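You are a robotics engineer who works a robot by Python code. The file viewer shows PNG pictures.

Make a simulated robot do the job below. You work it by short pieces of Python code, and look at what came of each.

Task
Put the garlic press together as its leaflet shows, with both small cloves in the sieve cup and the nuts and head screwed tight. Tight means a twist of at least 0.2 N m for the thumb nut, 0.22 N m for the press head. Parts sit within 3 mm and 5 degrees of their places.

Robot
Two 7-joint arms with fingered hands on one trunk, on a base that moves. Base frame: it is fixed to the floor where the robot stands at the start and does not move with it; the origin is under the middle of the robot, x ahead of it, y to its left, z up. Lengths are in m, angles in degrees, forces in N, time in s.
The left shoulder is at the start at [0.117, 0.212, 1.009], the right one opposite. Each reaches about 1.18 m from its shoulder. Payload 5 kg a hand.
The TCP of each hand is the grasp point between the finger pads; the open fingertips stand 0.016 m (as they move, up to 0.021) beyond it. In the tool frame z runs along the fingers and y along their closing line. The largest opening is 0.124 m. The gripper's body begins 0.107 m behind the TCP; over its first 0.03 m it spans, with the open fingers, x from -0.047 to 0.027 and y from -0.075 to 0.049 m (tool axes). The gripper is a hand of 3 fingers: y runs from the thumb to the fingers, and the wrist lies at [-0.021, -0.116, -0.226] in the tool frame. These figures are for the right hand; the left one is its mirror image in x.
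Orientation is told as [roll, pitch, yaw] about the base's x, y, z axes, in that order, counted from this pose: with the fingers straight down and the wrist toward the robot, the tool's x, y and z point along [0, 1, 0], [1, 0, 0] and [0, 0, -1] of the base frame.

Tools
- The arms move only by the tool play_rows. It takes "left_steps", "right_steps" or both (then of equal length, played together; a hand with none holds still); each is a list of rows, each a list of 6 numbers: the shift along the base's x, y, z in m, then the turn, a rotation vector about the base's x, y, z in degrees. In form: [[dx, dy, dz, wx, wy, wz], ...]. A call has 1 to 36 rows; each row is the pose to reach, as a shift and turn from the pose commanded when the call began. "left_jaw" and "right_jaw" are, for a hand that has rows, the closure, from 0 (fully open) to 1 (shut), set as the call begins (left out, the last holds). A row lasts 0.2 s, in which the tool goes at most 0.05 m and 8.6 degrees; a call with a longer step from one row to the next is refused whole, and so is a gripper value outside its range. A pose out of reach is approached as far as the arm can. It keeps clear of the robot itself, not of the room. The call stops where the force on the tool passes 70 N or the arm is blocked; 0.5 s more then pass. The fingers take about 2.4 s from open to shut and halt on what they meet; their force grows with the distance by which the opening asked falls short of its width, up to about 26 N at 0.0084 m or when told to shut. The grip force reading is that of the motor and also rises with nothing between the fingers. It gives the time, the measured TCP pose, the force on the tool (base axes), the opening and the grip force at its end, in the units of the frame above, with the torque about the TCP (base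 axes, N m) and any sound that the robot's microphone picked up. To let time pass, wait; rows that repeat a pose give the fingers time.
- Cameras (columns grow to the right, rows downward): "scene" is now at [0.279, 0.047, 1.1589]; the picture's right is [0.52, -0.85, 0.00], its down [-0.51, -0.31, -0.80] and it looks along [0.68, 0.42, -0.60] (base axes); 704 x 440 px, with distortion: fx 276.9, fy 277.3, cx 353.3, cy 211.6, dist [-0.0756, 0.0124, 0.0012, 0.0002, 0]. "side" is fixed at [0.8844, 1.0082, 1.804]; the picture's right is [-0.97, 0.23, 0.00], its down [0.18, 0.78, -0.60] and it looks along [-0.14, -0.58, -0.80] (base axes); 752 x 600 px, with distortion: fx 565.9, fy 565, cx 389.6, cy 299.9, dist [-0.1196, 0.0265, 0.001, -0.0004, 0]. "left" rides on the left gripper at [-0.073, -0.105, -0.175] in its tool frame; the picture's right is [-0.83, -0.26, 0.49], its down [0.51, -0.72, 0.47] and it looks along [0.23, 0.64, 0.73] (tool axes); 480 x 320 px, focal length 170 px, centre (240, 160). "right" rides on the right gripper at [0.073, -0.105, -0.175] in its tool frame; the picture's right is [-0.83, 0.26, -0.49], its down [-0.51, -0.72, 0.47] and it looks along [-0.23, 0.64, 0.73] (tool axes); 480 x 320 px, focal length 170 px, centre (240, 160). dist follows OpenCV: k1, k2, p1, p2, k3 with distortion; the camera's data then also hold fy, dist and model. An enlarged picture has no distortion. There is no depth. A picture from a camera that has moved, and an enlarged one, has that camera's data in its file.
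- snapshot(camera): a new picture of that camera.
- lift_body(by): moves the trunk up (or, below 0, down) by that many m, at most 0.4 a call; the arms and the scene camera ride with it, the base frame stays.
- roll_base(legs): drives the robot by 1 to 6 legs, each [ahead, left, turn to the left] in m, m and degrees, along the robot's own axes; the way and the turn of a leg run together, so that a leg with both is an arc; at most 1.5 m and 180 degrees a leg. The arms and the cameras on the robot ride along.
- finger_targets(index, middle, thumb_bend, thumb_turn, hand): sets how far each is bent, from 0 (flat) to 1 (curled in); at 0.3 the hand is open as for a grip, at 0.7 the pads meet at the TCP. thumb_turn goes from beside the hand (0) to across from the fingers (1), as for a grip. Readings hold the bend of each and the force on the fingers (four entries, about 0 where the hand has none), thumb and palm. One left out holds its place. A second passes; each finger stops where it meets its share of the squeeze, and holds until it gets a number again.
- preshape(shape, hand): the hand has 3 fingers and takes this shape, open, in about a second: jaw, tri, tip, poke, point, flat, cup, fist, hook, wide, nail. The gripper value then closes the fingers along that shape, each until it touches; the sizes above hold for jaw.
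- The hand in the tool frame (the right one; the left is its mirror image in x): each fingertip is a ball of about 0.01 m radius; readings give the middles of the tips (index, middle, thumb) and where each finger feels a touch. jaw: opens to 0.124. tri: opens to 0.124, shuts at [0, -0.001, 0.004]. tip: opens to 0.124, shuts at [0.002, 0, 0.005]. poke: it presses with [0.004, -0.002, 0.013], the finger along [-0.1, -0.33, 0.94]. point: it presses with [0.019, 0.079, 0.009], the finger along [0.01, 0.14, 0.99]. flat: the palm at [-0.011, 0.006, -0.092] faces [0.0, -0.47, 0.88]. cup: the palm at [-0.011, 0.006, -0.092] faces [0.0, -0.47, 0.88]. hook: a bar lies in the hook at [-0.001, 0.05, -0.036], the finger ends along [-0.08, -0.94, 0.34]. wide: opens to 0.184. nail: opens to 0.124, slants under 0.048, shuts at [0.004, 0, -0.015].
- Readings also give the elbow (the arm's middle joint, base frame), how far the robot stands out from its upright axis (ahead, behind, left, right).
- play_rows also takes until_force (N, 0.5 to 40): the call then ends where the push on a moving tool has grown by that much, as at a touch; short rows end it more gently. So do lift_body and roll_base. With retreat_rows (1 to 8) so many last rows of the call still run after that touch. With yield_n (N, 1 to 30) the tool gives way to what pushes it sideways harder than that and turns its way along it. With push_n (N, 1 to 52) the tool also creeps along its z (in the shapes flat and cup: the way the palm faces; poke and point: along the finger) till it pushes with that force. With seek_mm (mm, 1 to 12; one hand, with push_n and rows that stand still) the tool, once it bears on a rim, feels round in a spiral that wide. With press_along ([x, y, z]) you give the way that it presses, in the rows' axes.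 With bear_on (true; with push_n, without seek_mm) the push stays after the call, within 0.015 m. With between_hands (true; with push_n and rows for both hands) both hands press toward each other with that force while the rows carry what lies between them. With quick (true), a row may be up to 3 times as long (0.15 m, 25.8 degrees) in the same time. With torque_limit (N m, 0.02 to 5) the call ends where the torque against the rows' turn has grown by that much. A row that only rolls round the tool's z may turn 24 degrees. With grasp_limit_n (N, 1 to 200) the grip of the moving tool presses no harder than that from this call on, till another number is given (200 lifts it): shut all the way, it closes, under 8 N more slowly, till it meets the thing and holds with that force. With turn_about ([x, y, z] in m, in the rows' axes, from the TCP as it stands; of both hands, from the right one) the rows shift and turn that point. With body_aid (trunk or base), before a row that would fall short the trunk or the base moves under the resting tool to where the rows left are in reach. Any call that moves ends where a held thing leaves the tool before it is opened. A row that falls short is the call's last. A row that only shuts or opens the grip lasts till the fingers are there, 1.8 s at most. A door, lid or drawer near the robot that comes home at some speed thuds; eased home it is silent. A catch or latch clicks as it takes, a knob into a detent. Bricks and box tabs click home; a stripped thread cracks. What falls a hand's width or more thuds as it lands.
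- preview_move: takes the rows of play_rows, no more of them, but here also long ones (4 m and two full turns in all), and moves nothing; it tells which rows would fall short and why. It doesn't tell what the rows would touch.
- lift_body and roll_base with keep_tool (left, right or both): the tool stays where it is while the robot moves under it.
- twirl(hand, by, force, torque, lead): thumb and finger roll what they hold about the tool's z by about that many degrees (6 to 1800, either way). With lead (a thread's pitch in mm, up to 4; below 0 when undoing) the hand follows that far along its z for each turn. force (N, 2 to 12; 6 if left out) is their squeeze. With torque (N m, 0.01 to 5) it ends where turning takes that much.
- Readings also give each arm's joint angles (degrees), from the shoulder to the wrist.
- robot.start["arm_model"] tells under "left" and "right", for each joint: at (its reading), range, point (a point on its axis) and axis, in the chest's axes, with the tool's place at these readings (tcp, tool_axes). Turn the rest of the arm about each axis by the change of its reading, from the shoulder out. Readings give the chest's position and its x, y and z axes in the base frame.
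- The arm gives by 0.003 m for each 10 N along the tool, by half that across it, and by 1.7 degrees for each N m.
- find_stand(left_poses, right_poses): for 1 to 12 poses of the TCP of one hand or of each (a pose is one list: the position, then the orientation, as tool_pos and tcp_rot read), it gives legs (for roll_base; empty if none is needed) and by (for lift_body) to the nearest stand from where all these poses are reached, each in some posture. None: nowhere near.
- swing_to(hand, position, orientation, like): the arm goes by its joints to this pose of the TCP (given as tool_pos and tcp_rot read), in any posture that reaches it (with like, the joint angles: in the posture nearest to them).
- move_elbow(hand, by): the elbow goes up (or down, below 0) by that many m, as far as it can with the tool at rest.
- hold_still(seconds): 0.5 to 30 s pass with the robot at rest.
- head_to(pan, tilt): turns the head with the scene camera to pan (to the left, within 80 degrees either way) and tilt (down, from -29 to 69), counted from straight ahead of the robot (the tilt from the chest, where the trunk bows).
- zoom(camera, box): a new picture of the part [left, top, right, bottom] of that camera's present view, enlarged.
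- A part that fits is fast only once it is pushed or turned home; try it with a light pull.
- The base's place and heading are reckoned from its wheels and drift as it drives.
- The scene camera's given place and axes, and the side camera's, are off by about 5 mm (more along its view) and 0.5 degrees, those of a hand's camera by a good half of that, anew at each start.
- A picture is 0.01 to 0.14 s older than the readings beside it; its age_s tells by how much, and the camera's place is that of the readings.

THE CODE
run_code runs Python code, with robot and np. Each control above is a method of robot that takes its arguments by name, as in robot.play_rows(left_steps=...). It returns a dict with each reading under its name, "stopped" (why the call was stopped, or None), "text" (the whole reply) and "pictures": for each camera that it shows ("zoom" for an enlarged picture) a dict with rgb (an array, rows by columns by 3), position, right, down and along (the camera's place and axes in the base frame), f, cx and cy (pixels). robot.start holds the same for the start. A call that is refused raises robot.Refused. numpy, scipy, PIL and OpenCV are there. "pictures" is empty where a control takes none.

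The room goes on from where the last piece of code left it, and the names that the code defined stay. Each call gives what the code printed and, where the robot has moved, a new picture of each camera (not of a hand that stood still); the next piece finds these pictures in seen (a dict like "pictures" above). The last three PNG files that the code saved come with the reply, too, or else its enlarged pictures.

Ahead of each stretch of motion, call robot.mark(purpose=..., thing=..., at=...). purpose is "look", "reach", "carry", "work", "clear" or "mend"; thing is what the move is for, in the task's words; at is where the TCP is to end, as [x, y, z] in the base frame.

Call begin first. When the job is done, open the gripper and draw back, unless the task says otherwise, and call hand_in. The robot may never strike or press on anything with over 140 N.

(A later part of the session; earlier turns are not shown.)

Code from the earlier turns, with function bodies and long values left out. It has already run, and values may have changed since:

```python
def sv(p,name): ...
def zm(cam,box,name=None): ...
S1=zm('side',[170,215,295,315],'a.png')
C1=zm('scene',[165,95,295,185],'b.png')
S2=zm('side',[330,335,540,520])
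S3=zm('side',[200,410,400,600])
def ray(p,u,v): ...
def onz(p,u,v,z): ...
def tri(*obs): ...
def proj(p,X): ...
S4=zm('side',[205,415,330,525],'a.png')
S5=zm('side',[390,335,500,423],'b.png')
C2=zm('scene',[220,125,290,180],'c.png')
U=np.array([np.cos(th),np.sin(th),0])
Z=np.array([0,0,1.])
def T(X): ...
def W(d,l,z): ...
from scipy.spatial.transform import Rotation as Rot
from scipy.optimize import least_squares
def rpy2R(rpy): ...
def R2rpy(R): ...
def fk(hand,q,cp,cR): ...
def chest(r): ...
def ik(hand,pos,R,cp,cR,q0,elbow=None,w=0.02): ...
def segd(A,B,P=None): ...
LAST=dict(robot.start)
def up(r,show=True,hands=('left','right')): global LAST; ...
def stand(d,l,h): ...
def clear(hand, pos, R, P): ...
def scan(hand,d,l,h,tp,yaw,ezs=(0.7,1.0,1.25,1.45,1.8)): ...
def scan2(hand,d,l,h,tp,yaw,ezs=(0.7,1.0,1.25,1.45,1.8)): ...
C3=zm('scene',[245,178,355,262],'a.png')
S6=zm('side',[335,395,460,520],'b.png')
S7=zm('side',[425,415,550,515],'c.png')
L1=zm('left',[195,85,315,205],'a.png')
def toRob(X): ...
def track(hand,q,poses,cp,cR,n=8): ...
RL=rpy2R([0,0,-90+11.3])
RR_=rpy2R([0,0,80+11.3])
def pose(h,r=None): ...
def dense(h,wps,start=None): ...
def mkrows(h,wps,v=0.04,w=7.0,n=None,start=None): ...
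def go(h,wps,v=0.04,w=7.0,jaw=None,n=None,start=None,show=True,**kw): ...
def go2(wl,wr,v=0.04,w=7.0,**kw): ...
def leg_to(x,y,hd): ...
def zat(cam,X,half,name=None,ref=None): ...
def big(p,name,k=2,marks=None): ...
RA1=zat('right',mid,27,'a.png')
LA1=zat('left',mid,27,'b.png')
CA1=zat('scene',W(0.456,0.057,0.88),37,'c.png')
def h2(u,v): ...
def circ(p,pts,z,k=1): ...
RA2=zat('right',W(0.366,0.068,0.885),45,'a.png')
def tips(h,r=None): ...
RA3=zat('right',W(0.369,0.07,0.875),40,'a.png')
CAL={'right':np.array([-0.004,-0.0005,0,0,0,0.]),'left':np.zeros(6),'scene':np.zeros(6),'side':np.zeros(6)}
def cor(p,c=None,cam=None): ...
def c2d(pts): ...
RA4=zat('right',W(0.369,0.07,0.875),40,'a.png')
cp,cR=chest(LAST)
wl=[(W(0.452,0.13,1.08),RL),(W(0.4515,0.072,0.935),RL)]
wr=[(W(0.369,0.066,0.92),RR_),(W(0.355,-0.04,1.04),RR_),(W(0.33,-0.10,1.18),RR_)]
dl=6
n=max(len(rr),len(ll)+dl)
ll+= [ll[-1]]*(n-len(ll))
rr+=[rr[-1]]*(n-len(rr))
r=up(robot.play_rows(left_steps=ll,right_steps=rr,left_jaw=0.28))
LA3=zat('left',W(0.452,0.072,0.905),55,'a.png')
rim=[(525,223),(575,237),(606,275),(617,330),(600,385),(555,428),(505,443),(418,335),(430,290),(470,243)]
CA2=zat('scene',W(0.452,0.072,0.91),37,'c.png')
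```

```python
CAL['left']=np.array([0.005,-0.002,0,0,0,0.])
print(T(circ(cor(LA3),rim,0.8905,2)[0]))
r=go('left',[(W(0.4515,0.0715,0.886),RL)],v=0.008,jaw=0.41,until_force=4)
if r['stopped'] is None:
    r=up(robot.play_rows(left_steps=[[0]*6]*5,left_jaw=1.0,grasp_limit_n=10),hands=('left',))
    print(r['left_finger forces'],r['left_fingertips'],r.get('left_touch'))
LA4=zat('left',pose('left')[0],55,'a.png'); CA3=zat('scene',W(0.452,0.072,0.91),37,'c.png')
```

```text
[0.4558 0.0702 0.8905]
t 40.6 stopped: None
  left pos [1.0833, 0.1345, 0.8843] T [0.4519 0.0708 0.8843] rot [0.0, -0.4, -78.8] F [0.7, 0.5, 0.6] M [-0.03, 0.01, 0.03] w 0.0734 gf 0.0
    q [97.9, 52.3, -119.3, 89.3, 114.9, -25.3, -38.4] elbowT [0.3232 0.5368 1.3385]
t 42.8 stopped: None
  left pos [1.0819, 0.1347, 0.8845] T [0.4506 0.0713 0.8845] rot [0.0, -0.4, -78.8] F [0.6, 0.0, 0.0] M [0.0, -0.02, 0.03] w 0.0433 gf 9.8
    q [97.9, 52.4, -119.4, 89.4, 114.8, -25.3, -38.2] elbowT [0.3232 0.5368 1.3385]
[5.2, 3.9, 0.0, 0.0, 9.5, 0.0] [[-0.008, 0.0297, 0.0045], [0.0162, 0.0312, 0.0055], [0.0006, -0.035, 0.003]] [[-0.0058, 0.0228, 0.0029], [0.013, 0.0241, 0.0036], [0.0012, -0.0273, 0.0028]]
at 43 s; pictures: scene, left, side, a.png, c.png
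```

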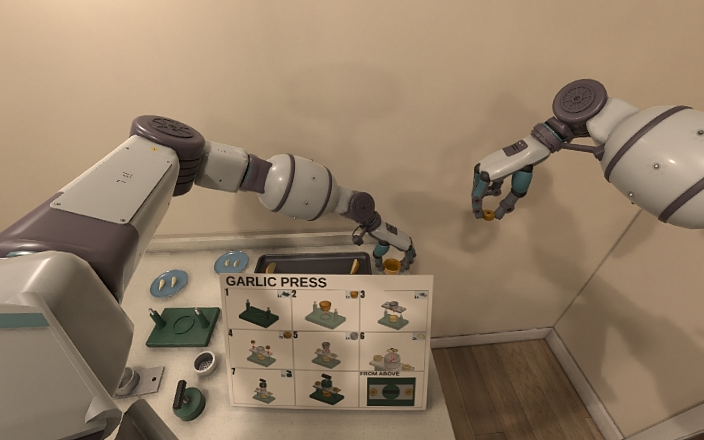

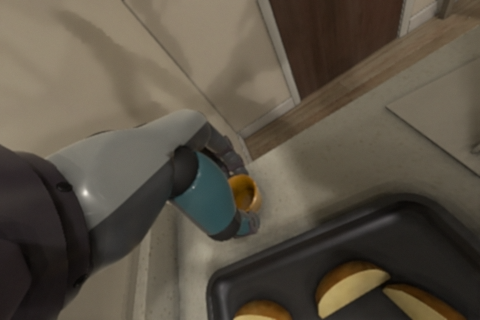

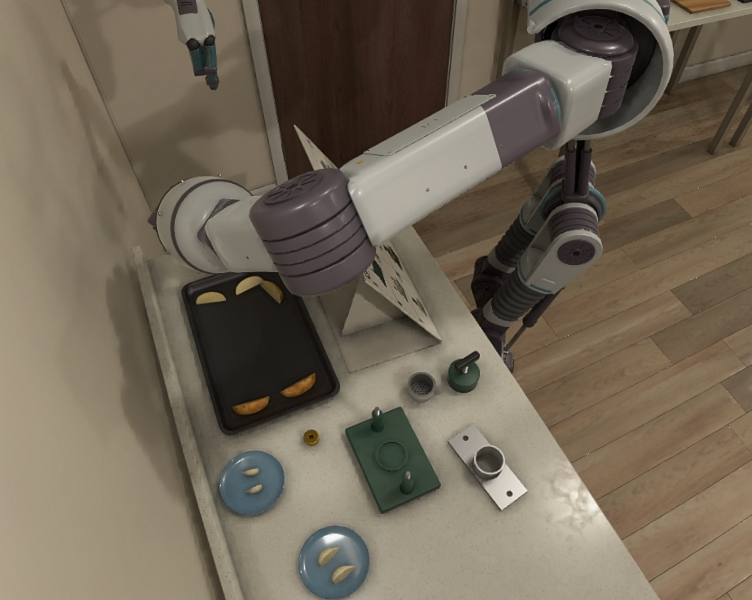

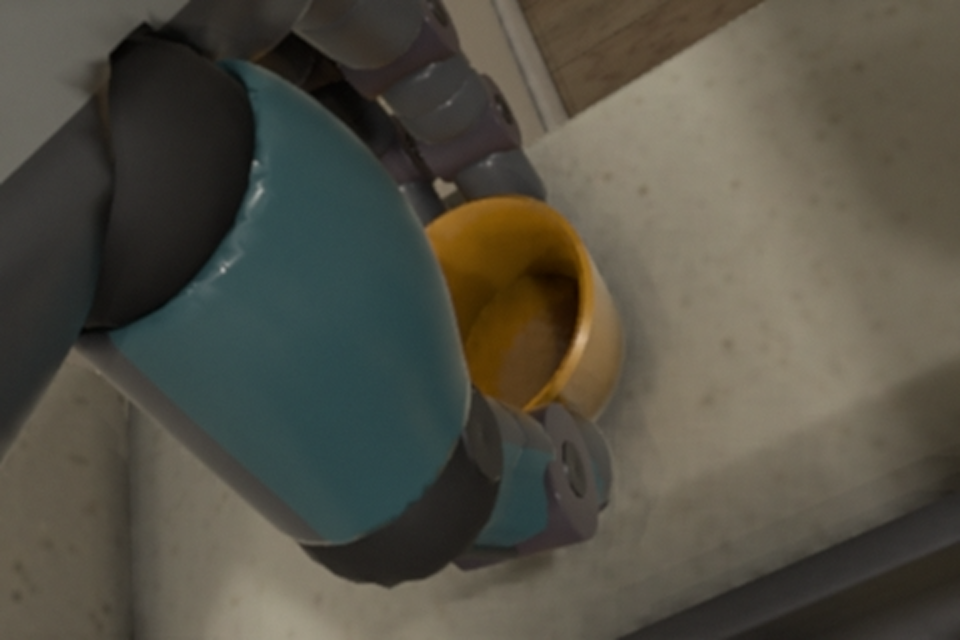

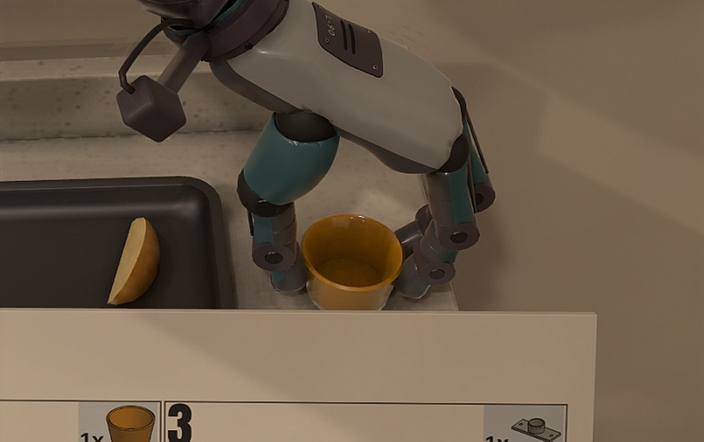

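```python
BOWL_GRIP=dict(z=LAST['left_tool_pos'][2],rot=LAST['left_tcp_rot'])
def Y(y): return rpy2R([0,0,y+11.3])
qL=np.array(LAST['left_joint angles']);qR=np.array(LAST['right_joint angles'])
cp,cR=chest(LAST)
x0,y0,h0=LAST['robot x, y, heading']
def rel(a,l,z): return np.array([x0,y0,0])+Rot.from_euler('z',h0,degrees=True).apply([a,l,z])
def Yr(y): return rpy2R([0,0,y+h0])
wl=[(W(0.45,0.075,0.94),RL),(W(0.44,0.10,1.14),Y(-78)),(rel(0.62,0.15,1.21),Yr(-15))]
wr=[(rel(0.42,-0.32,1.14),Yr(25))]
qL2=track('left',qL,wl,cp,cR); qR2=track('right',qR,wr,cp,cR)
for (d,l,h) in [(-0.36,0.78,0),(-0.38,0.85,-5)]:
    print(d,l,h); cp,cR=stand(d,l,h)
    track('left',qL2,[(W(0.274,0.649,1.0),Y(0)),(W(0.274,0.649,0.905),Y(0)),(W(0.13,0.728,1.0),Y(9)),(W(0.13,0.728,0.89),Y(9)),(W(0.274,0.649,0.99),Y(0)),(W(0.388,0.552,1.0),Y(-60)),(W(0.388,0.552,0.877),Y(-60)),(W(0.274,0.709,0.97),Y(-30)),(W(0.17,0.552,0.89),Y(-20)),(W(0.4,0.6,1.05),Y(-70)),(W(0.505,0.57,0.875),Y(-100)),(W(0.274,0.649,1.0),Y(-60)),(W(0.085,0.56,0.89),Y(0))],cp,cR,n=4)
    track('right',qR2,[(W(0.274,0.589,1.0),Y(0)),(W(0.274,0.589,0.955),Y(0)),(W(0.274,0.589,0.955),Y(-20)),(W(0.17,0.552,0.89),Y(0)),(W(0.085,0.56,0.89),Y(0)),(W(0.274,0.649,0.98),Y(30)),(W(0.274,0.649,0.98),Y(-60))],cp,cR,n=4)
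```

```text
left [0.45  0.075 0.94 ] q [ 104.   55. -121.   93.  113.  -29.  -34.] E [0.32 0.55 1.37] err 0.000 clear 0.105
  left [0.44 0.1  1.14] q [ 127.   62. -124.  106.  103.  -40.   -6.] E [0.28 0.62 1.46] err 0.000 clear 0.126
  left [0.3201 0.0258 1.21  ] q [ 136.   52. -124.  123.   72.  -54.   63.] E [0.28 0.56 1.54] err 0.000 clear 0.166
  right [-0.1118 -0.2468  1.14  ] q [ 87.  96. -78. 144.  74. -55.  28.] E [-0.67 -0.31  1.38] err 0.001 clear 0.178
-0.36 0.78 0
  left [0.274 0.649 1.   ] q [ 110.   12. -119.  106.   52.  -68.  108.] E [0.13 1.06 1.43] err 0.000 clear 0.111
  left [0.274 0.649 0.905] q [ 103.   10. -123.  101.   45.  -66.  112.] E [0.13 1.04 1.37] err 0.000 clear 0.089
  left [0.13  0.728 1.   ] q [ 110.   18. -120.  129.   49.  -84.  129.] E [0.12 1.11 1.43] err 0.000 clear 0.121
  left [0.13  0.728 0.89 ] q [ 101.   15. -127.  122.   38.  -82.  133.] E [0.13 1.09 1.35] err 0.000 clear 0.200
  left [0.274 0.649 0.99 ] q [ 109.   12. -119.  105.   52.  -68.  109.] E [0.13 1.06 1.43] err 0.000 clear 0.108
  left [0.388 0.552 1.   ] q [ 100.    8. -109.   74.   92.  -35.    7.] E [0.13 1.03 1.36] err 0.000 clear 0.106
  left [0.388 0.552 0.877] q [  91.    5. -112.   66.   89.  -29.    4.] E [0.13 1.   1.28] err 0.000 clear 0.115
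  left [0.274 0.709 0.97 ] q [  95.   30. -105.  109.   45.  -55.   67.] E [0.08 1.2  1.32] err 0.000 clear 0.138
  left [0.17  0.552 0.89 ] q [  83.   10. -105.  105.   31.  -74.   90.] E [0.11 1.04 1.22] err 0.000 clear 0.035
  left [0.4  0.6  1.05] q [ 92.  14. -89.  73.  92. -51. -14.] E [0.12 1.08 1.31] err 0.000 clear 0.051
  left [0.505 0.57  0.875] q [ 82. -15. -76.   9. 107. -62. -89.] E [0.09 0.84 1.23] err 0.024 clear 0.170
  left [0.274 0.649 1.   ] q [ 82.  27. -84. 101.  63. -55.  17.] E [0.08 1.17 1.23] err 0.000 clear 0.133
  left [0.085 0.56  0.89 ] q [  59.    7.  -88.  112.   12. -105.   91.] E [0.02 1.02 1.05] err 0.000 clear 0.067
  right [0.274 0.589 1.   ] q [ 78.  56. -83. 120.  40. -71.  70.] E [-0.07  0.19  1.26] err 0.000 clear 0.040
  right [0.274 0.589 0.955] q [ 75.  56. -85. 118.  35. -68.  72.] E [-0.07  0.19  1.24] err 0.000 clear 0.060
  right [0.274 0.589 0.955] q [ 74.  51. -83. 118.  32. -84.  90.] E [-0.05  0.22  1.23] err 0.000 clear 0.065
  right [0.17  0.552 0.89 ] q [ 67.  64. -89. 127.  23. -65.  80.] E [-0.14  0.15  1.24] err 0.000 clear 0.033
  right [0.085 0.56  0.89 ] q [ 63.  68. -92. 137.  15. -70.  85.] E [-0.18  0.14  1.24] err 0.000 clear 0.038
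  right [0.274 0.649 0.98 ] q [ 82.  54. -89. 115.  51. -52.  42.] E [-0.05  0.2   1.27] err 0.000 clear 0.066
  right [0.274 0.649 0.98 ] q [  77.   35.  -83.  109.   42. -115.  127.] E [0.04 0.33 1.21] err 0.000 clear 0.078
-0.38 0.85 -5
  left [0.274 0.649 1.   ] q [ 110.    9. -119.   99.   56.  -68.  109.] E [0.13 1.06 1.43] err 0.000 clear 0.111
  left [0.274 0.649 0.905] q [ 102.    7. -123.   94.   49.  -65.  112.] E [0.13 1.04 1.37] err 0.000 clear 0.089
  left [0.13  0.728 1.   ] q [ 111.   14. -120.  122.   53.  -84.  131.] E [0.13 1.1  1.44] err 0.000 clear 0.121
  left [0.13  0.728 0.89 ] q [ 102.   11. -126.  116.   44.  -82.  135.] E [0.13 1.08 1.36] err 0.000 clear 0.200
  left [0.274 0.649 0.99 ] q [ 109.    9. -119.   99.   55.  -68.  109.] E [0.13 1.06 1.42] err 0.000 clear 0.108
  left [0.388 0.552 1.   ] q [  98.    6. -107.   66.   91.  -37.    7.] E [0.13 1.03 1.34] err 0.000 clear 0.106
  left [0.388 0.552 0.877] q [  89.    2. -109.   57.   90.  -31.    2.] E [0.12 1.   1.27] err 0.000 clear 0.115
  left [0.274 0.709 0.97 ] q [  94.   27. -104.  104.   45.  -57.   70.] E [0.11 1.2  1.32] err 0.000 clear 0.138
  left [0.17  0.552 0.89 ] q [  85.    6. -105.   98.   34.  -73.   91.] E [0.11 1.04 1.23] err 0.000 clear 0.035
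  left [0.4  0.6  1.05] q [ 92.  12. -88.  66.  90. -51. -13.] E [0.13 1.08 1.3 ] err 0.000 clear 0.051
  left [0.505 0.57  0.875] q [ 82. -14. -74.   9. 105. -56. -86.] E [0.08 0.88 1.23] err 0.036 clear 0.170
  left [0.274 0.649 1.   ] q [ 89. -20. -90.   2. 111. -86. -41.] E [0.06 0.83 1.29] err 0.099 clear 0.133
  left [0.085 0.56  0.89 ] q [  53.    2.  -80.  104.    6. -105.   85.] E [-0.02  1.01  1.02] err 0.000 clear 0.067
  right [0.274 0.589 1.   ] q [ 80.  56. -83. 114.  44. -65.  61.] E [-0.14  0.24  1.27] err 0.000 clear 0.053
  right [0.274 0.589 0.955] q [ 76.  55. -84. 112.  40. -62.  63.] E [-0.14  0.24  1.25] err 0.000 clear 0.060
  right [0.274 0.589 0.955] q [ 75.  51. -82. 112.  34. -77.  82.] E [-0.12  0.26  1.23] err 0.000 clear 0.065
  right [0.17  0.552 0.89 ] q [ 69.  65. -88. 121.  29. -57.  70.] E [-0.22  0.2   1.25] err 0.000 clear 0.033
  right [0.085 0.56  0.89 ] q [ 64.  70. -89. 132.  21. -60.  76.] E [-0.26  0.19  1.25] err 0.000 clear 0.038
  right [0.274 0.649 0.98 ] q [ 83.  53. -89. 109.  59. -48.  29.] E [-0.11  0.25  1.28] err 0.000 clear 0.071
  right [0.274 0.649 0.98 ] q [  75.   35.  -78.  106.   37. -111.  116.] E [-0.03  0.36  1.2 ] err 0.000 clear 0.099
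at 43 s; pictures: none, as the robot has not moved
```

```python
cp,cR=chest(LAST)
wl=[(W(0.45,0.075,0.94),RL),(W(0.44,0.10,1.14),Y(-78)),(W(0.39,0.10,1.205),Y(-63)),(rel(0.56,0.2,1.215),Yr(-12))]
wr=[(rel(0.50,-0.25,1.195),Yr(40))]
track('left',qL,wl,cp,cR); track('right',qR,wr,cp,cR)
robot.mark(purpose='carry',thing='bowl',at=list(W(0.274,0.655,0.905)))
r=go2(wl,wr,v=0.035,w=7)
print(r['left_fingertips'],r.get('left_touch'),r.get('right_touch'))
```

```text
left [0.45  0.075 0.94 ] q [ 104.   55. -121.   93.  113.  -29.  -34.] E [0.32 0.55 1.37] err 0.000 clear 0.105
  left [0.44 0.1  1.14] q [ 127.   62. -124.  106.  103.  -40.   -6.] E [0.28 0.62 1.46] err 0.000 clear 0.126
  left [0.39  0.1   1.205] q [ 137.   63. -127.  117.   87.  -46.   27.] E [0.26 0.64 1.5 ] err 0.000 clear 0.196
  left [0.2993 0.1011 1.215 ] q [ 141.   61. -126.  132.   71.  -58.   64.] E [0.26 0.64 1.52] err 0.000 clear 0.158
  right [-0.0062 -0.2347  1.195 ] q [ 92.  79. -73. 134.  85. -62.  16.] E [-0.54 -0.38  1.36] err 0.000 clear 0.185
t 46.9 stopped: None
  left pos [0.9289, 0.1324, 1.2128] T [0.3001 0.099  1.2128] rot [0.0, 0.1, -35.6] F [0.4, 0.1, -1.0] M [-0.04, 0.04, 0.0] w 0.0431 gf 9.9
    q [134.6, 61.8, -121.7, 131.0, 70.0, -59.5, 63.0] elbowT [0.2597 0.6356 1.5059]
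  right pos [0.695, -0.2551, 1.1941] T [-0.0052 -0.2351  1.1941] rot [0.0, 0.0, 16.8] F [-0.5, -0.4, -0.6] M [0.03, 0.01, -0.01] w 0.0223 gf 9.8
    q [90.7, 79.0, -74.4, 132.8, 84.8, -60.9, 15.8] elbowT [-0.5441 -0.3777  1.3623]
[[-0.0081, 0.0298, 0.0049], [0.0162, 0.0312, 0.0055], [0.0019, -0.0344, 0.0029]] [[-0.0063, 0.0219, 0.0033], [0.0136, 0.0244, 0.003], [0.0023, -0.0269, 0.0025]] [[0.0015, 0.0129, 0.0049], None, [0.0026, -0.0133, 0.0033]]
at 47 s; pictures: scene, right, left, side
```

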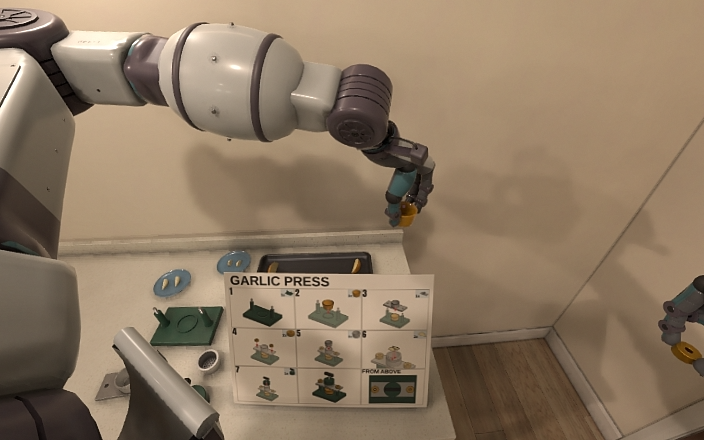

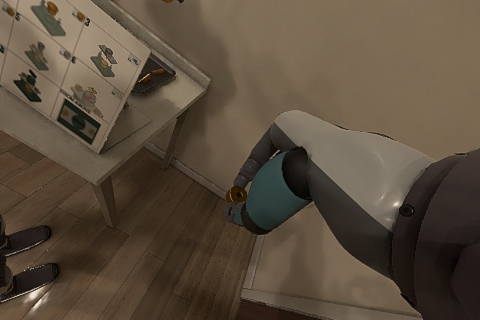

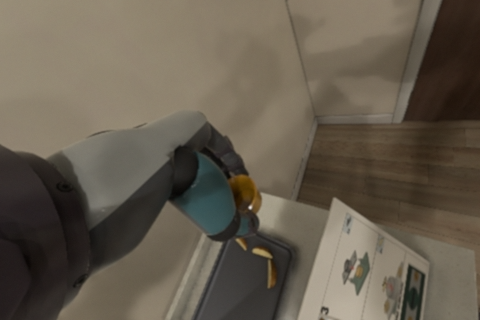

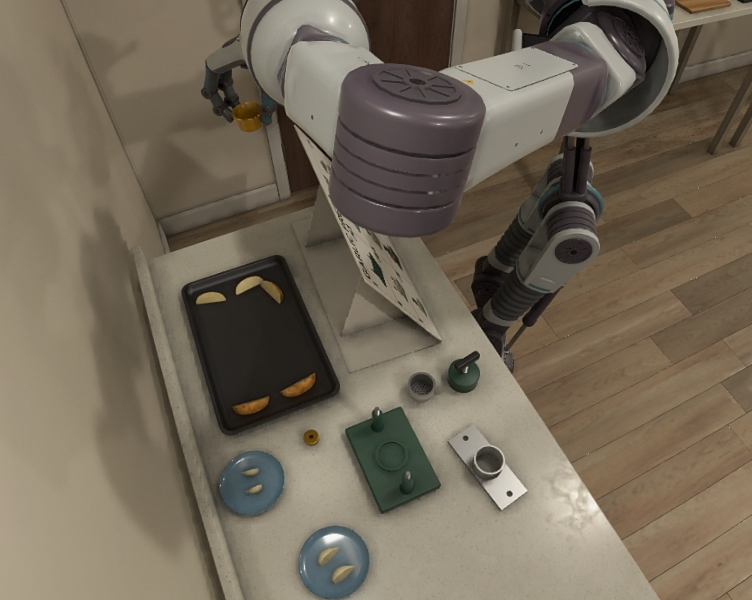

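```python
tB=W(-0.30,0.79,0)
lg=[float(v) for v in leg_to(tB[0],tB[1],1.3)]; print(lg)
r=up(robot.roll_base(legs=[lg])); print(r['robot x, y, heading'])
r=up(robot.head_to(pan=-3,tilt=45),False); print(r['head pan, tilt'],r['chest position'],r['chest axes'])
```

```text
[-0.2283, 0.4887, 24.7]
t 51.9 stopped: None
  left pos [0.7561, 0.8999, 1.2135] T [0.2811 0.8855 1.2135] rot [0.2, 0.1, -10.9] F [0.4, 0.4, -0.2] M [0.03, 0.0, -0.02] w 0.0436 gf 9.8
    q [134.6, 61.8, -121.6, 131.0, 70.1, -59.6, 62.9] elbowT [0.0228 1.3602 1.5062]
  right pos [0.7035, 0.4489, 1.1957] T [0.1411 0.4535 1.1957] rot [0.0, 0.0, 41.4] F [0.4, 0.5, 0.0] M [0.0, 0.02, 0.0] w 0.0223 gf 10.3
    q [90.7, 79.0, -74.3, 132.8, 84.8, -60.9, 15.8] elbowT [-0.2899  0.0996  1.3645]
[0.1986, 0.6907, 1.6]
[-3.0, 45.0] [0.1898, 0.6888, 1.3755] [[0.9886, 0.0237, -0.1488], [-0.024, 0.9997, 0.0], [0.1487, 0.0036, 0.9889]]
at 53 s; pictures: scene, right, left, side
```

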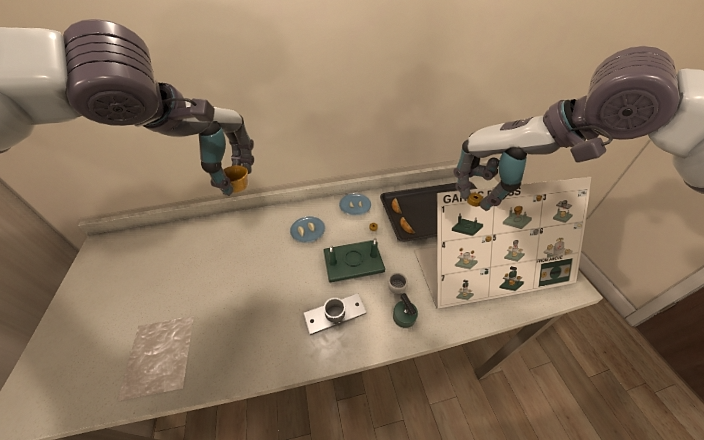

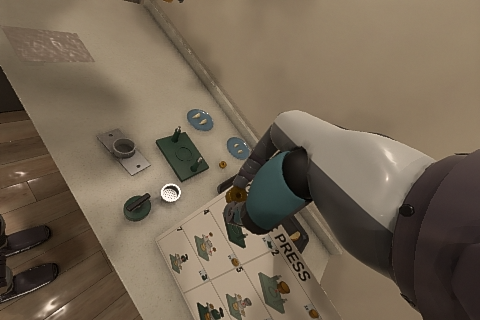

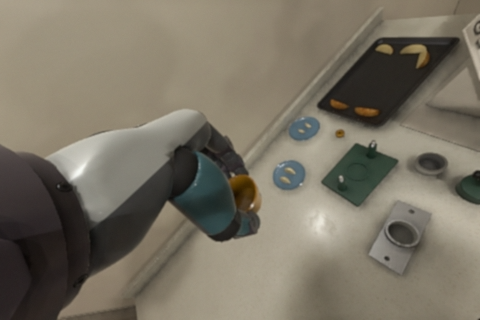

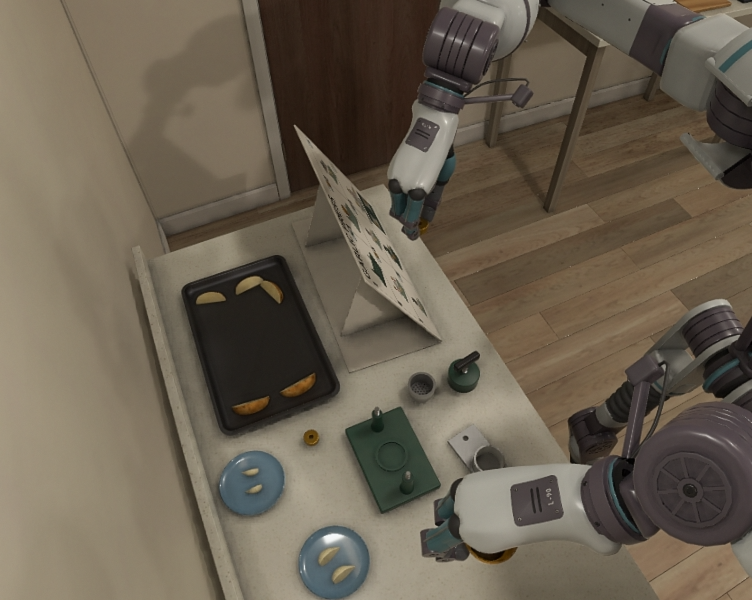

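```python
PB=W(0.29,0.64,0.90)
CB1=zat('scene',PB,37,'a.png'); RB1=zat('right',PB,36,'b.png'); LB1=zat('left',PB,40,'c.png')
```

```text
at 53 s; pictures: a.png, b.png, c.png
```

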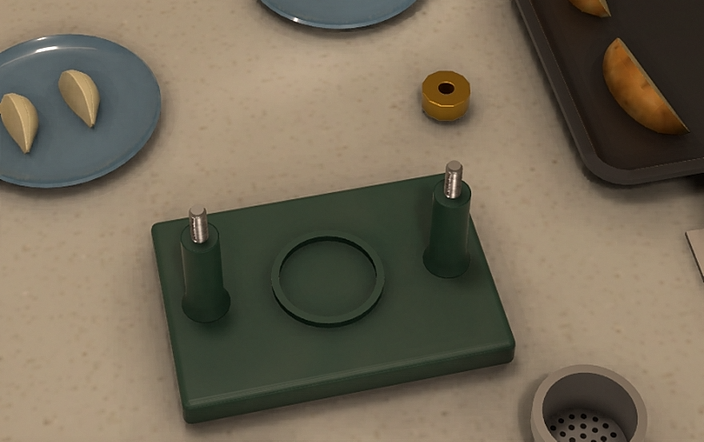

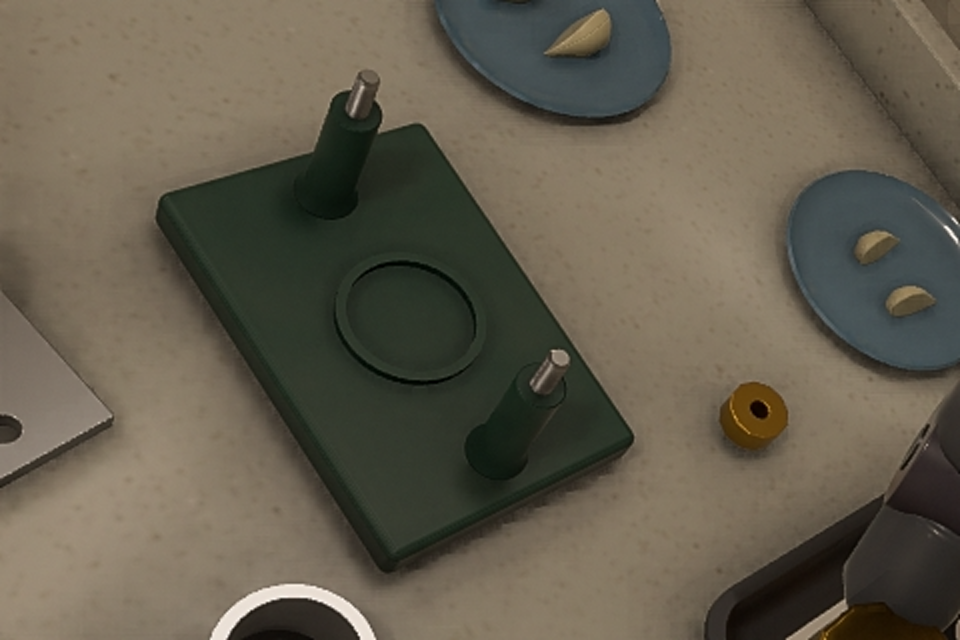

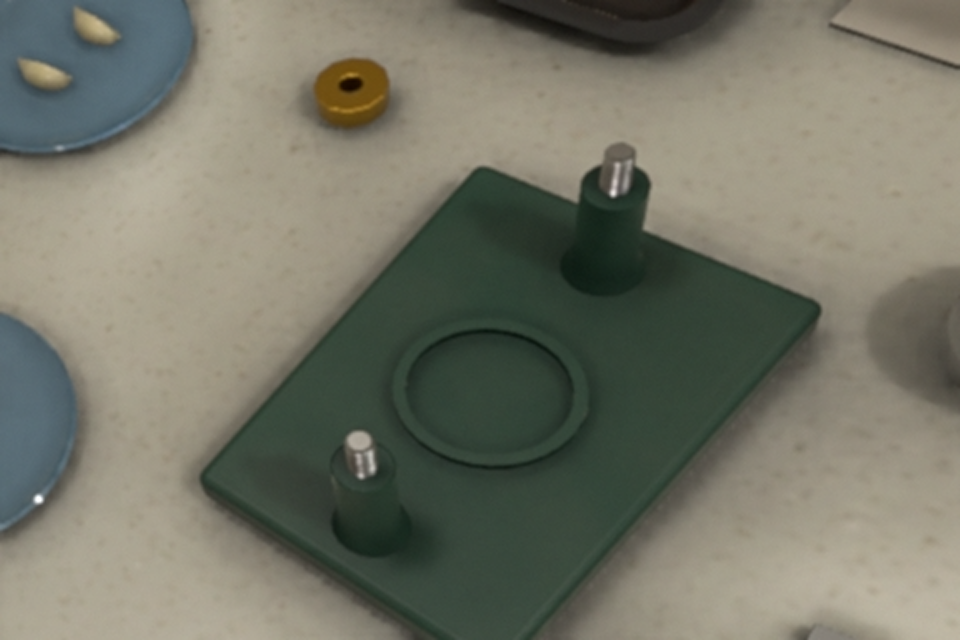

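```python
PB2=W(0.13,0.65,0.88)
CB2=zat('scene',PB2,42,'a.png'); RB2=zat('right',PB2,50,'b.png'); LB2=zat('left',PB2,66,'c.png')
```

```text
at 53 s; pictures: a.png, b.png, c.png
```

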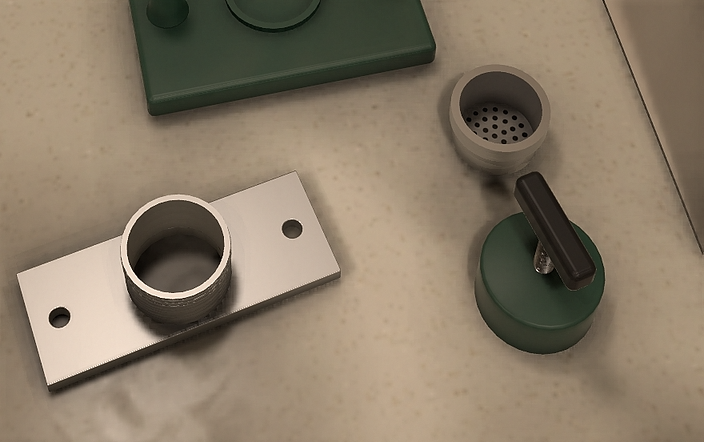

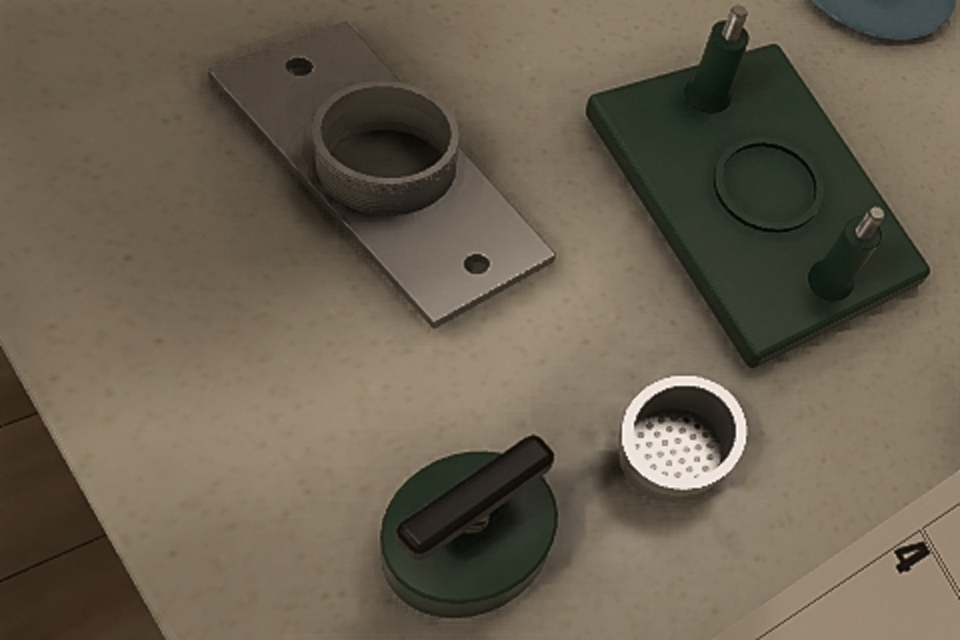

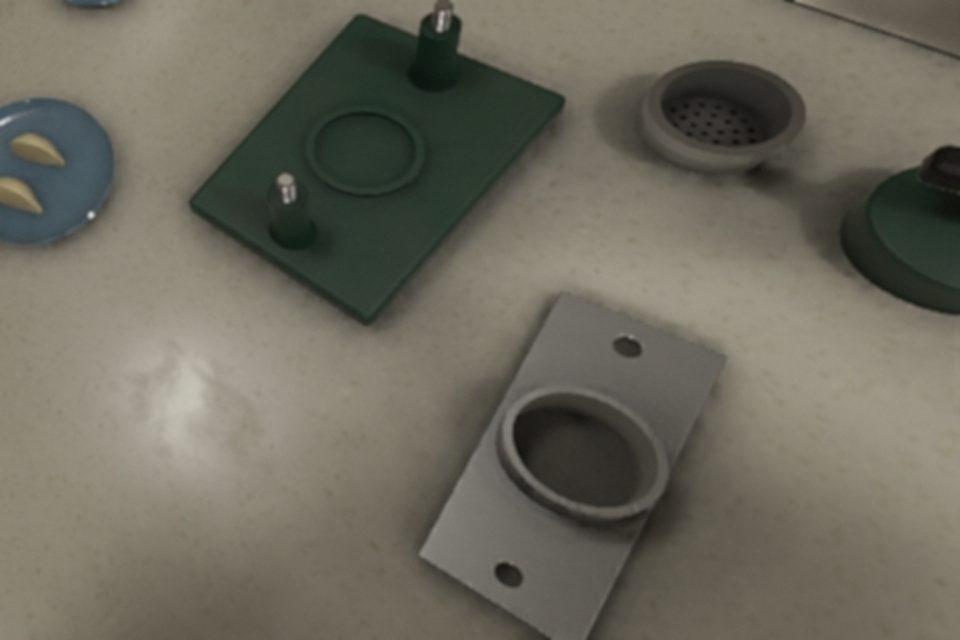

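```python
CB3=zat('scene',pose('right')[0],37,'a.png'); CB4=zat('scene',pose('left')[0],37,'b.png'); LB3=zat('left',pose('left')[0],36,'c.png')
RB3=zat('right',pose('right')[0],27)
```

```text
at 53 s; pictures: a.png, b.png, c.png
```

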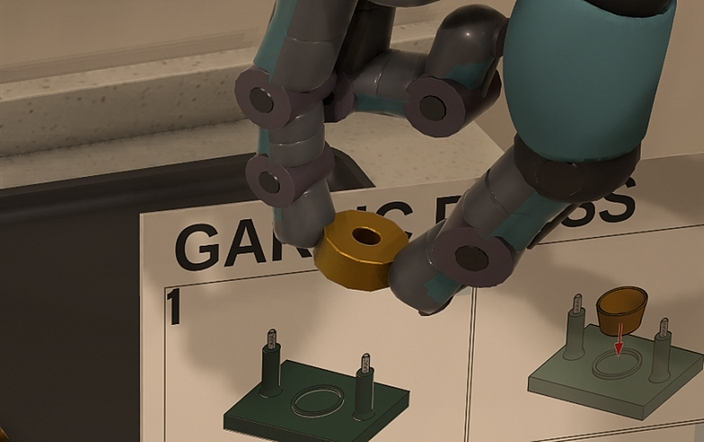

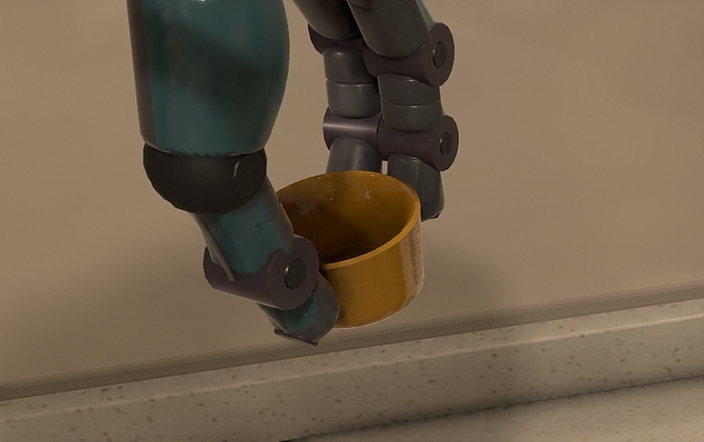

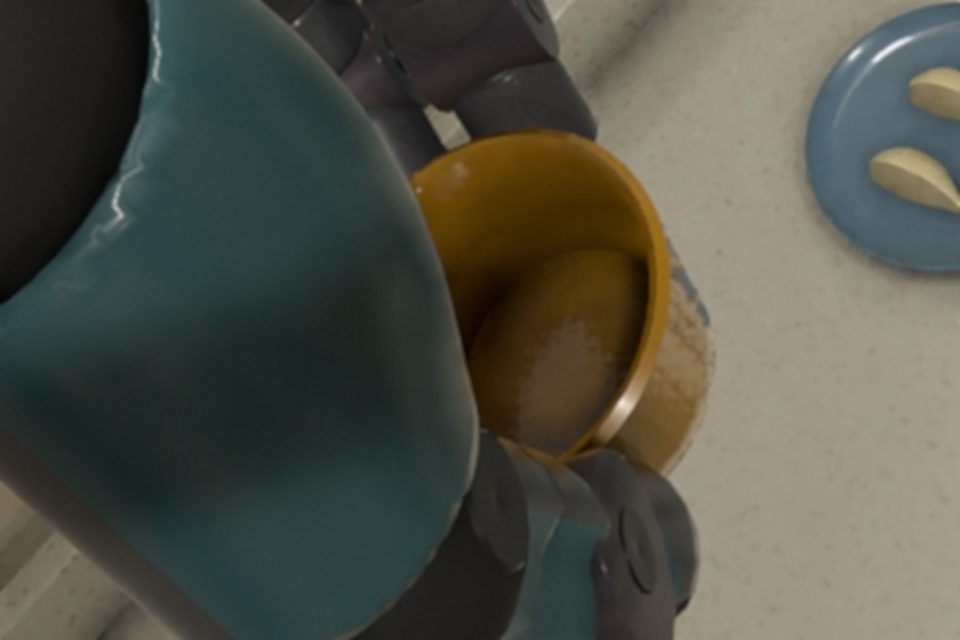

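```python
SB3=zat('side',pose('right')[0],50,'a.png'); big(RB3,'b.png'); CB5=zat('scene',W(0.48,0.58,0.87),37,'c.png')
```

```text
at 53 s; pictures: a.png, b.png, c.png
```

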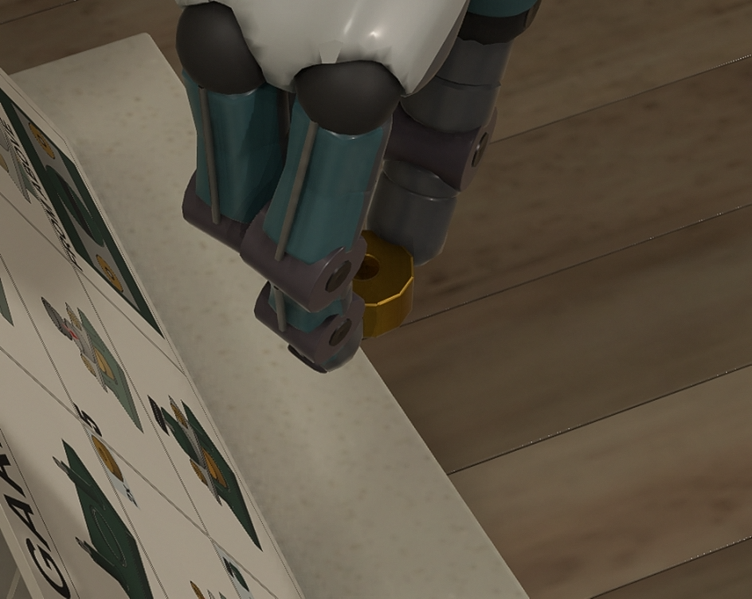

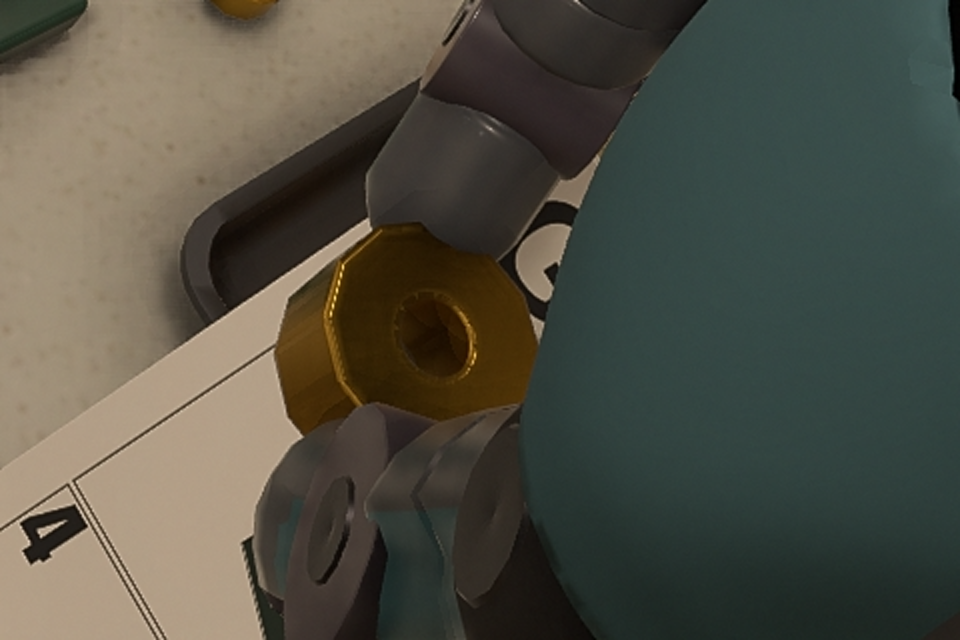

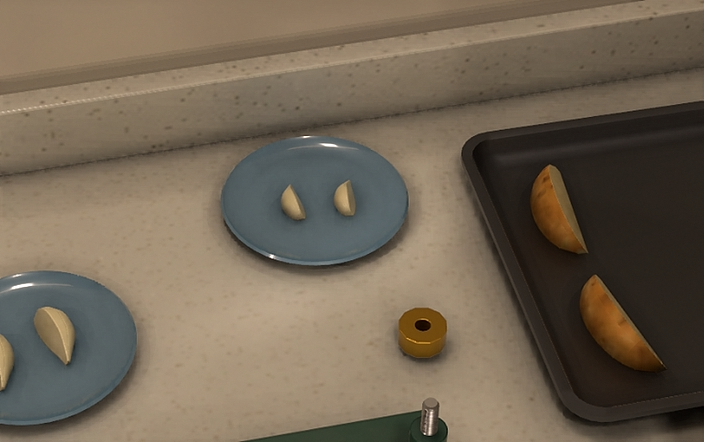

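```python
OBS=[]
def ob(p,cam,stn,k=1,**pts):
    for n,uv in pts.items():
        w=uv[2] if len(uv)>2 else 1.0
        OBS.append((p,cam,stn,n,uv[0]/k,uv[1]/k,w))
ob(C1,'scene','0',studL=(405,48),studR=(580,67),ring=(514,174,.6),holeL=(141,263),holeR=(338,281),barrel=(220,221,.6),sieve=(547,246,.6))
ob(C3,'scene','0',studL=(324,86),studR=(470,117),ring=(406,175,.6),holeL=(137.5,270),holeR=(293.5,292),barrel=(209.5,249,.6),sieve=(458.5,276,.6))
ob(L1,'left','0',holeR=(201,276,.6),nut1=(188,117,.4),sieve=(255,192,.3))
ob(S6,'side','B',studL=(425,370),studR=(279.5,63),ring=(348,285,.6))
ob(S7,'side','B',holeR=(241.5,135),holeL=(501.5,466),barrel=(380,263,.6))
ob(S5,'side','B',sieve=(217,334,.6)); ob(S4,'side','B',nut1=(611.5,113)); ob(S1,'side','B',nut2=(449,159),bowl=(215,211,.5))
ob(RA1,'right','A',2,nut2=(337.5,223),bowl=(652,304.5,.5)); ob(LA1,'left','A',2,nut2=(657,280),bowl=(358,425.5,.5))
ob(RA2,'right','A',2,nut2=(457.5,327)); ob(RA3,'right','A',2,nut2=(465,323)); ob(CA1,'scene','A',bowl=(333,218,.6))
uv=proj(LA3,circ(LA3,rim,0.888,2)[0])[0]; ob(LA3,'left','A',bowl=(uv[0],uv[1],.7))
ob(CB1,'scene','B',studL=(197,212),studR=(454.5,165.5),ring=(328,278,.6),nut1=(446,88))
ob(RB1,'right','B',2,studL=(368,77),studR=(559.5,357),ring=(410.5,319,.6),nut1=(760,408.5))
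ob(LB1,'left','B',2,studL=(359,440),studR=(620,152),ring=(490,390,.6),nut1=(351,83.5))
ob(CB2,'scene','B',holeL=(59.5,317.5),holeR=(292,228.5),barrel=(176,247,.6),sieve=(499.5,108.5,.6))
ob(RB2,'right','B',2,holeL=(299.5,66),holeR=(477,263.5),barrel=(385.5,133,.5),sieve=(684.5,433,.5))
ob(LB2,'left','B',2,holeL=(509,574),holeR=(627,346.5),barrel=(583,454,.3),sieve=(726.5,108,.3))
ob(RB3,'right','B',2,tR_nut=(436,337)); ob(CB3,'scene','B',tR_nut=(366,235.5)); ob(SB3,'side','B',tR_nut=(367,266,.6))
ob(RA4,'right','A',2,tR_nut=(463,319))
TAB=0.8625
EXTRA=[lambda P:(P['studL'][2]-P['studR'][2])/0.0002,lambda P:(P['holeL'][2]-P['holeR'][2])/0.0002,lambda P:(P['nut1'][2]-P['nut2'][2])/0.0002,
       lambda P:(P['nut1'][2]-TAB-0.013)/0.0015]
PT={}
def BA(verbose=True):
    names=sorted({o[3] for o in OBS}); cams=['scene','side','left','right']
    def unpack(x):
        C={c:x[6*i:6*i+6]*np.array([1e-3]*3+[1]*3) for i,c in enumerate(cams)}
        S={'0':x[24:27],'A':x[27:30],'B':np.zeros(3)}
        P={n:x[30+3*i:33+3*i]*1e-3 for i,n in enumerate(names)}
        return C,S,P
    def res(x,det=False):
        C,S,P=unpack(x); e=[]
        for p,cam,stn,n,u,v,w in OBS:
            if n.startswith('tR_') or n.startswith('tL_'):
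                t,R=pose('right' if n[1]=='R' else 'left',p['st']); X=t+R@P[n]
            else:
                s=S[stn]; c0=np.array([0.8,0.4,0]); a=np.radians(s[2])
                X=P[n]-c0; X=np.array([X[0]*np.cos(a)-X[1]*np.sin(a),X[0]*np.sin(a)+X[1]*np.cos(a),X[2]])+c0+np.array([s[0],s[1],0])*1e-3
            q=cor(p,C[cam]); d=proj(q,X)[0]-np.array([u,v]); dist=np.linalg.norm(X-q['position'])
            m=d/p['f']*dist
            e+=list(m/(0.0003+0.0003*dist)*w)
            if det and np.linalg.norm(m)>0.0009: print('   ',cam,stn,n,(m*1000).round(1))
        for c in cams:
            sg=np.array([.005,.005,.008,.5,.5,.5]) if c in('scene','side') else np.array([.003,.003,.004,.3,.3,.3])
            if c=='side': sg=sg*3
            e+=list(C[c]/sg)
        e+=list(S['0']/np.array([15,15,1.]))+list(S['A']/np.array([15,15,1.]))
        e+=[f(P) for f in EXTRA]
        return np.array(e)
    x0=[np.concatenate([CAL[c][:3]*1e3,CAL[c][3:]]) for c in cams]+[np.zeros(6)]
    for n in names:
        if n in PT: x0.append(PT[n]*1e3)
        elif n[:3] in('tR_','tL_'): x0.append(np.zeros(3))
        else: x0.append(tri(*[(o[0],o[4],o[5]) for o in OBS if o[3]==n])[0]*1e3)
    s=least_squares(res,np.concatenate(x0),loss='soft_l1')
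    C,S,P=unpack(s.x); sd=np.sqrt(np.diag(np.linalg.inv(s.jac.T@s.jac)))
    CAL.update(C); PT.update(P)
    if verbose:
        res(s.x,True); print('cost',s.cost,len(s.fun))
        for i,c in enumerate(cams): print(c,s.x[6*i:6*i+6].round(2),sd[6*i:6*i+6].round(2))
        print(S)
        for i,n in enumerate(names): print(n,P[n] if n[:3] in('tR_','tL_') else T(P[n]),sd[30+3*i:33+3*i].round(1))
BA()
print(np.linalg.norm(PT['studL']-PT['studR']),np.linalg.norm(PT['holeL']-PT['holeR']))
```

```text
scene 0 studL [ 1.3 -0.3]
    scene 0 barrel [-1.4  1.1]
    scene 0 sieve [-0.7  1. ]
    left 0 holeR [ 1.2 -2. ]
    side B barrel [ 0.8 -0.6]
    left A bowl [-1.1 -0.9]
    right A nut2 [0.7 0.7]
    left B barrel [ 0.2 -3.2]
    left B sieve [-0.7 -1.5]
cost 28.159735263559966 160
scene [  0.24  -0.3  -15.04   0.19  -0.11   0.09] [1.53 1.46 1.45 0.08 0.14 0.14]
side [ 5.24 -5.66  1.83 -0.38  0.57  0.04] [5.01 5.87 3.04 0.35 0.3  0.17]
left [ 2.64 -1.93  4.16  0.02 -0.13  0.01] [1.35 1.49 1.64 0.14 0.14 0.17]
right [-2.4  -0.2   0.47  0.07 -0.12 -0.19] [1.12 1.15 1.8  0.12 0.12 0.17]
{'0': array([ 1.1945, -5.0295,  0.2257]), 'A': array([ 2.3471, -3.0644,  0.0401]), 'B': array([0., 0., 0.])}
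barrel [0.1353 0.7375 0.8945] [0.8 0.7 1.7]
bowl [0.4527 0.0746 0.8883] [2.8 3.9 1.8]
holeL [0.1266 0.7966 0.8664] [0.7 0.5 1.6]
holeR [0.1451 0.6785 0.8663] [0.6 0.5 1.5]
nut1 [0.39   0.5654 0.8752] [0.8 0.8 1.4]
nut2 [0.3661 0.0725 0.8752] [2.7 3.7 1.4]
ring [0.2777 0.6568 0.8819] [0.7 0.6 1.6]
sieve [0.1731 0.5615 0.8905] [0.8 0.7 1.6]
studL [0.2788 0.717  0.9498] [0.7 0.5 1.5]
studR [0.2775 0.5972 0.9498] [0.7 0.5 1.5]
tR_nut [ 0.0009 -0.0011  0.0029] [1.1 0.9 1.8]
0.1197815501195544 0.1195735379574314
at 53 s; pictures: none, as the robot has not moved
```

```python
for p,c in((S1,'side'),(S2,'side'),(S3,'side'),(S4,'side'),(S5,'side'),(S6,'side'),(S7,'side'),(C1,'scene'),(C2,'scene'),(C3,'scene')): p['cam']=c
zr=PT['ring'][2]
for nm,p,pts,k in [('ring in',S6,[(283,285),(302,240),(348,223),(394,240),(413,285),(394,331),(348,348),(302,330)],1),('ring out',S6,[(272,285),(348,212),(424,285),(348,358)],1),
   ('ring in L',LB1,[(406,388),(490,328),(574,394),(492,452)],2)]:
    c,r_,e=circ(cor(p),pts,zr,k); print(nm,T(c),r_,e)
def height_on_axis(p,u,v,A):
    o,d=ray(cor(p),u,v); t=((A[:2]-o[:2])@d[:2])/(d[:2]@d[:2]); X=o+d*t; return X[2],np.linalg.norm(X[:2]-A[:2])
print('post top',height_on_axis(CB1,199.5,237,PT['studL']),height_on_axis(CB1,452.5,192,PT['studR']),height_on_axis(RB1,357/2,110/2,PT['studL']),height_on_axis(RB1,541/2,385/2,PT['studR']))
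print('post foot',height_on_axis(CB1,206,303,PT['studL']),height_on_axis(RB1,497/2,450/2,PT['studR']))
print('hole r',circ(cor(S7),[(224,135),(241.5,118.5),(259,135),(241.5,151.5)],0.8663)[1],'stud r',circ(cor(S6),[(414.5,371),(425,361),(436,371),(425,380)],0.9498)[1])
print('barrel r',circ(cor(S7),[(289,255),(375,175),(472,272),(385,351)],0.8945)[1],circ(cor(S7),[(301,255),(375,186),(460,270),(385,339)],0.8945)[1])
print('sieve r',circ(cor(S5),[(122,340),(215,250),(312,335),(217,418)],0.8905)[1],circ(cor(S5),[(138,338),(215,264),(297,335),(217,404)],0.8905)[1])
def fitcircle3(obs,c0,r=None,n0=np.array([0,0,1.]),free_n=True,nprior=0.1):
    # obs: list of (picture, points, scale); circle centre, normal, radius by the distance of rays to the circle
    rays=[ray(cor(p),u/k,v/k) for p,pts,k in obs for u,v in pts]
    def f(x):
        c=c0+x[:3]*1e-3; n=n0+np.array([x[3],x[4],0])*(0.01 if free_n else 0); n/=np.linalg.norm(n); rr=r if r else x[5]*1e-3
        e=[np.linalg.norm(o+d*((c-o)@n/(d@n))-c)-rr for o,d in rays]
        return np.array(e+[x[3]*0.01/nprior*3e-4,x[4]*0.01/nprior*3e-4]+list(x[:3]*1e-3/0.02*3e-4))*1e3
    s=least_squares(f,[0,0,0,0,0,20]); x=s.x
    return c0+x[:3]*1e-3,x[3:5]*0.01*57.3,(r if r else x[5]*1e-3),np.std(s.fun[:len(rays)])
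t,R=pose('left')
c,n,r_,e=fitcircle3([(LB3,[(415,174),(470,141),(540,129),(600,145),(645,190),(668,255),(667,320),(648,385),(615,433),(575,459)],2),
  (CB4,[(277,192),(310,177),(355,170),(395,178),(416,194),(421,208),(413,230),(390,249),(355,262),(322,268)],1)],t+R@np.array([0.005,-0.0015,-0.006]))
print('bowl rim in tool',R.T@(c-t),'tilt',n,r_,e)
c2,n2,r2,e=fitcircle3([(LB3,[(710,330),(715,365),(709,405),(692,445),(668,474)],2),(CB4,[(338,329),(365,325),(395,312),(415,297),(424,280)],1)],t+R@np.array([0.005,-0.0015,0.022]),r=0.022,nprior=0.03)
print('bowl bottom in tool',R.T@(c2-t),n2,r2,e)
```

```text
ring in [0.278  0.6571 0.8819] 0.023525471948651393 0.0001704608253708102
ring out [0.2779 0.6568 0.8819] 0.027328250041096028 0.00013544992816558814
ring in L [0.2787 0.6566 0.8819] 0.023411135379293128 0.0001293637037320301
post top (np.float64(0.930984694224075), np.float64(0.00030118845789084105)) (np.float64(0.9314481163823118), np.float64(3.184491105059914e-06)) (np.float64(0.9311286885072445), np.float64(0.00023330149821161586)) (np.float64(0.9304826778318079), np.float64(0.00011629965706679167))
post foot (np.float64(0.8788545194172752), np.float64(0.00018177967456575037)) (np.float64(0.8792683822430754), np.float64(0.00018338720612095017))
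hole r 0.005332892113460218 stud r 0.0033478617171900137
barrel r 0.026245525453746518 0.022806759857803564
sieve r 0.02541496971663701 0.02121591506462303
bowl rim in tool [-0.0009 -0.0038 -0.0065] tilt [ 0.2906 -2.9174] 0.02675813666219868 0.35403327056434025
bowl bottom in tool [ 0.0005 -0.0042  0.0226] [-0.5347  1.2679] 0.022 0.1995365192401603
at 53 s; pictures: none, as the robot has not moved
```

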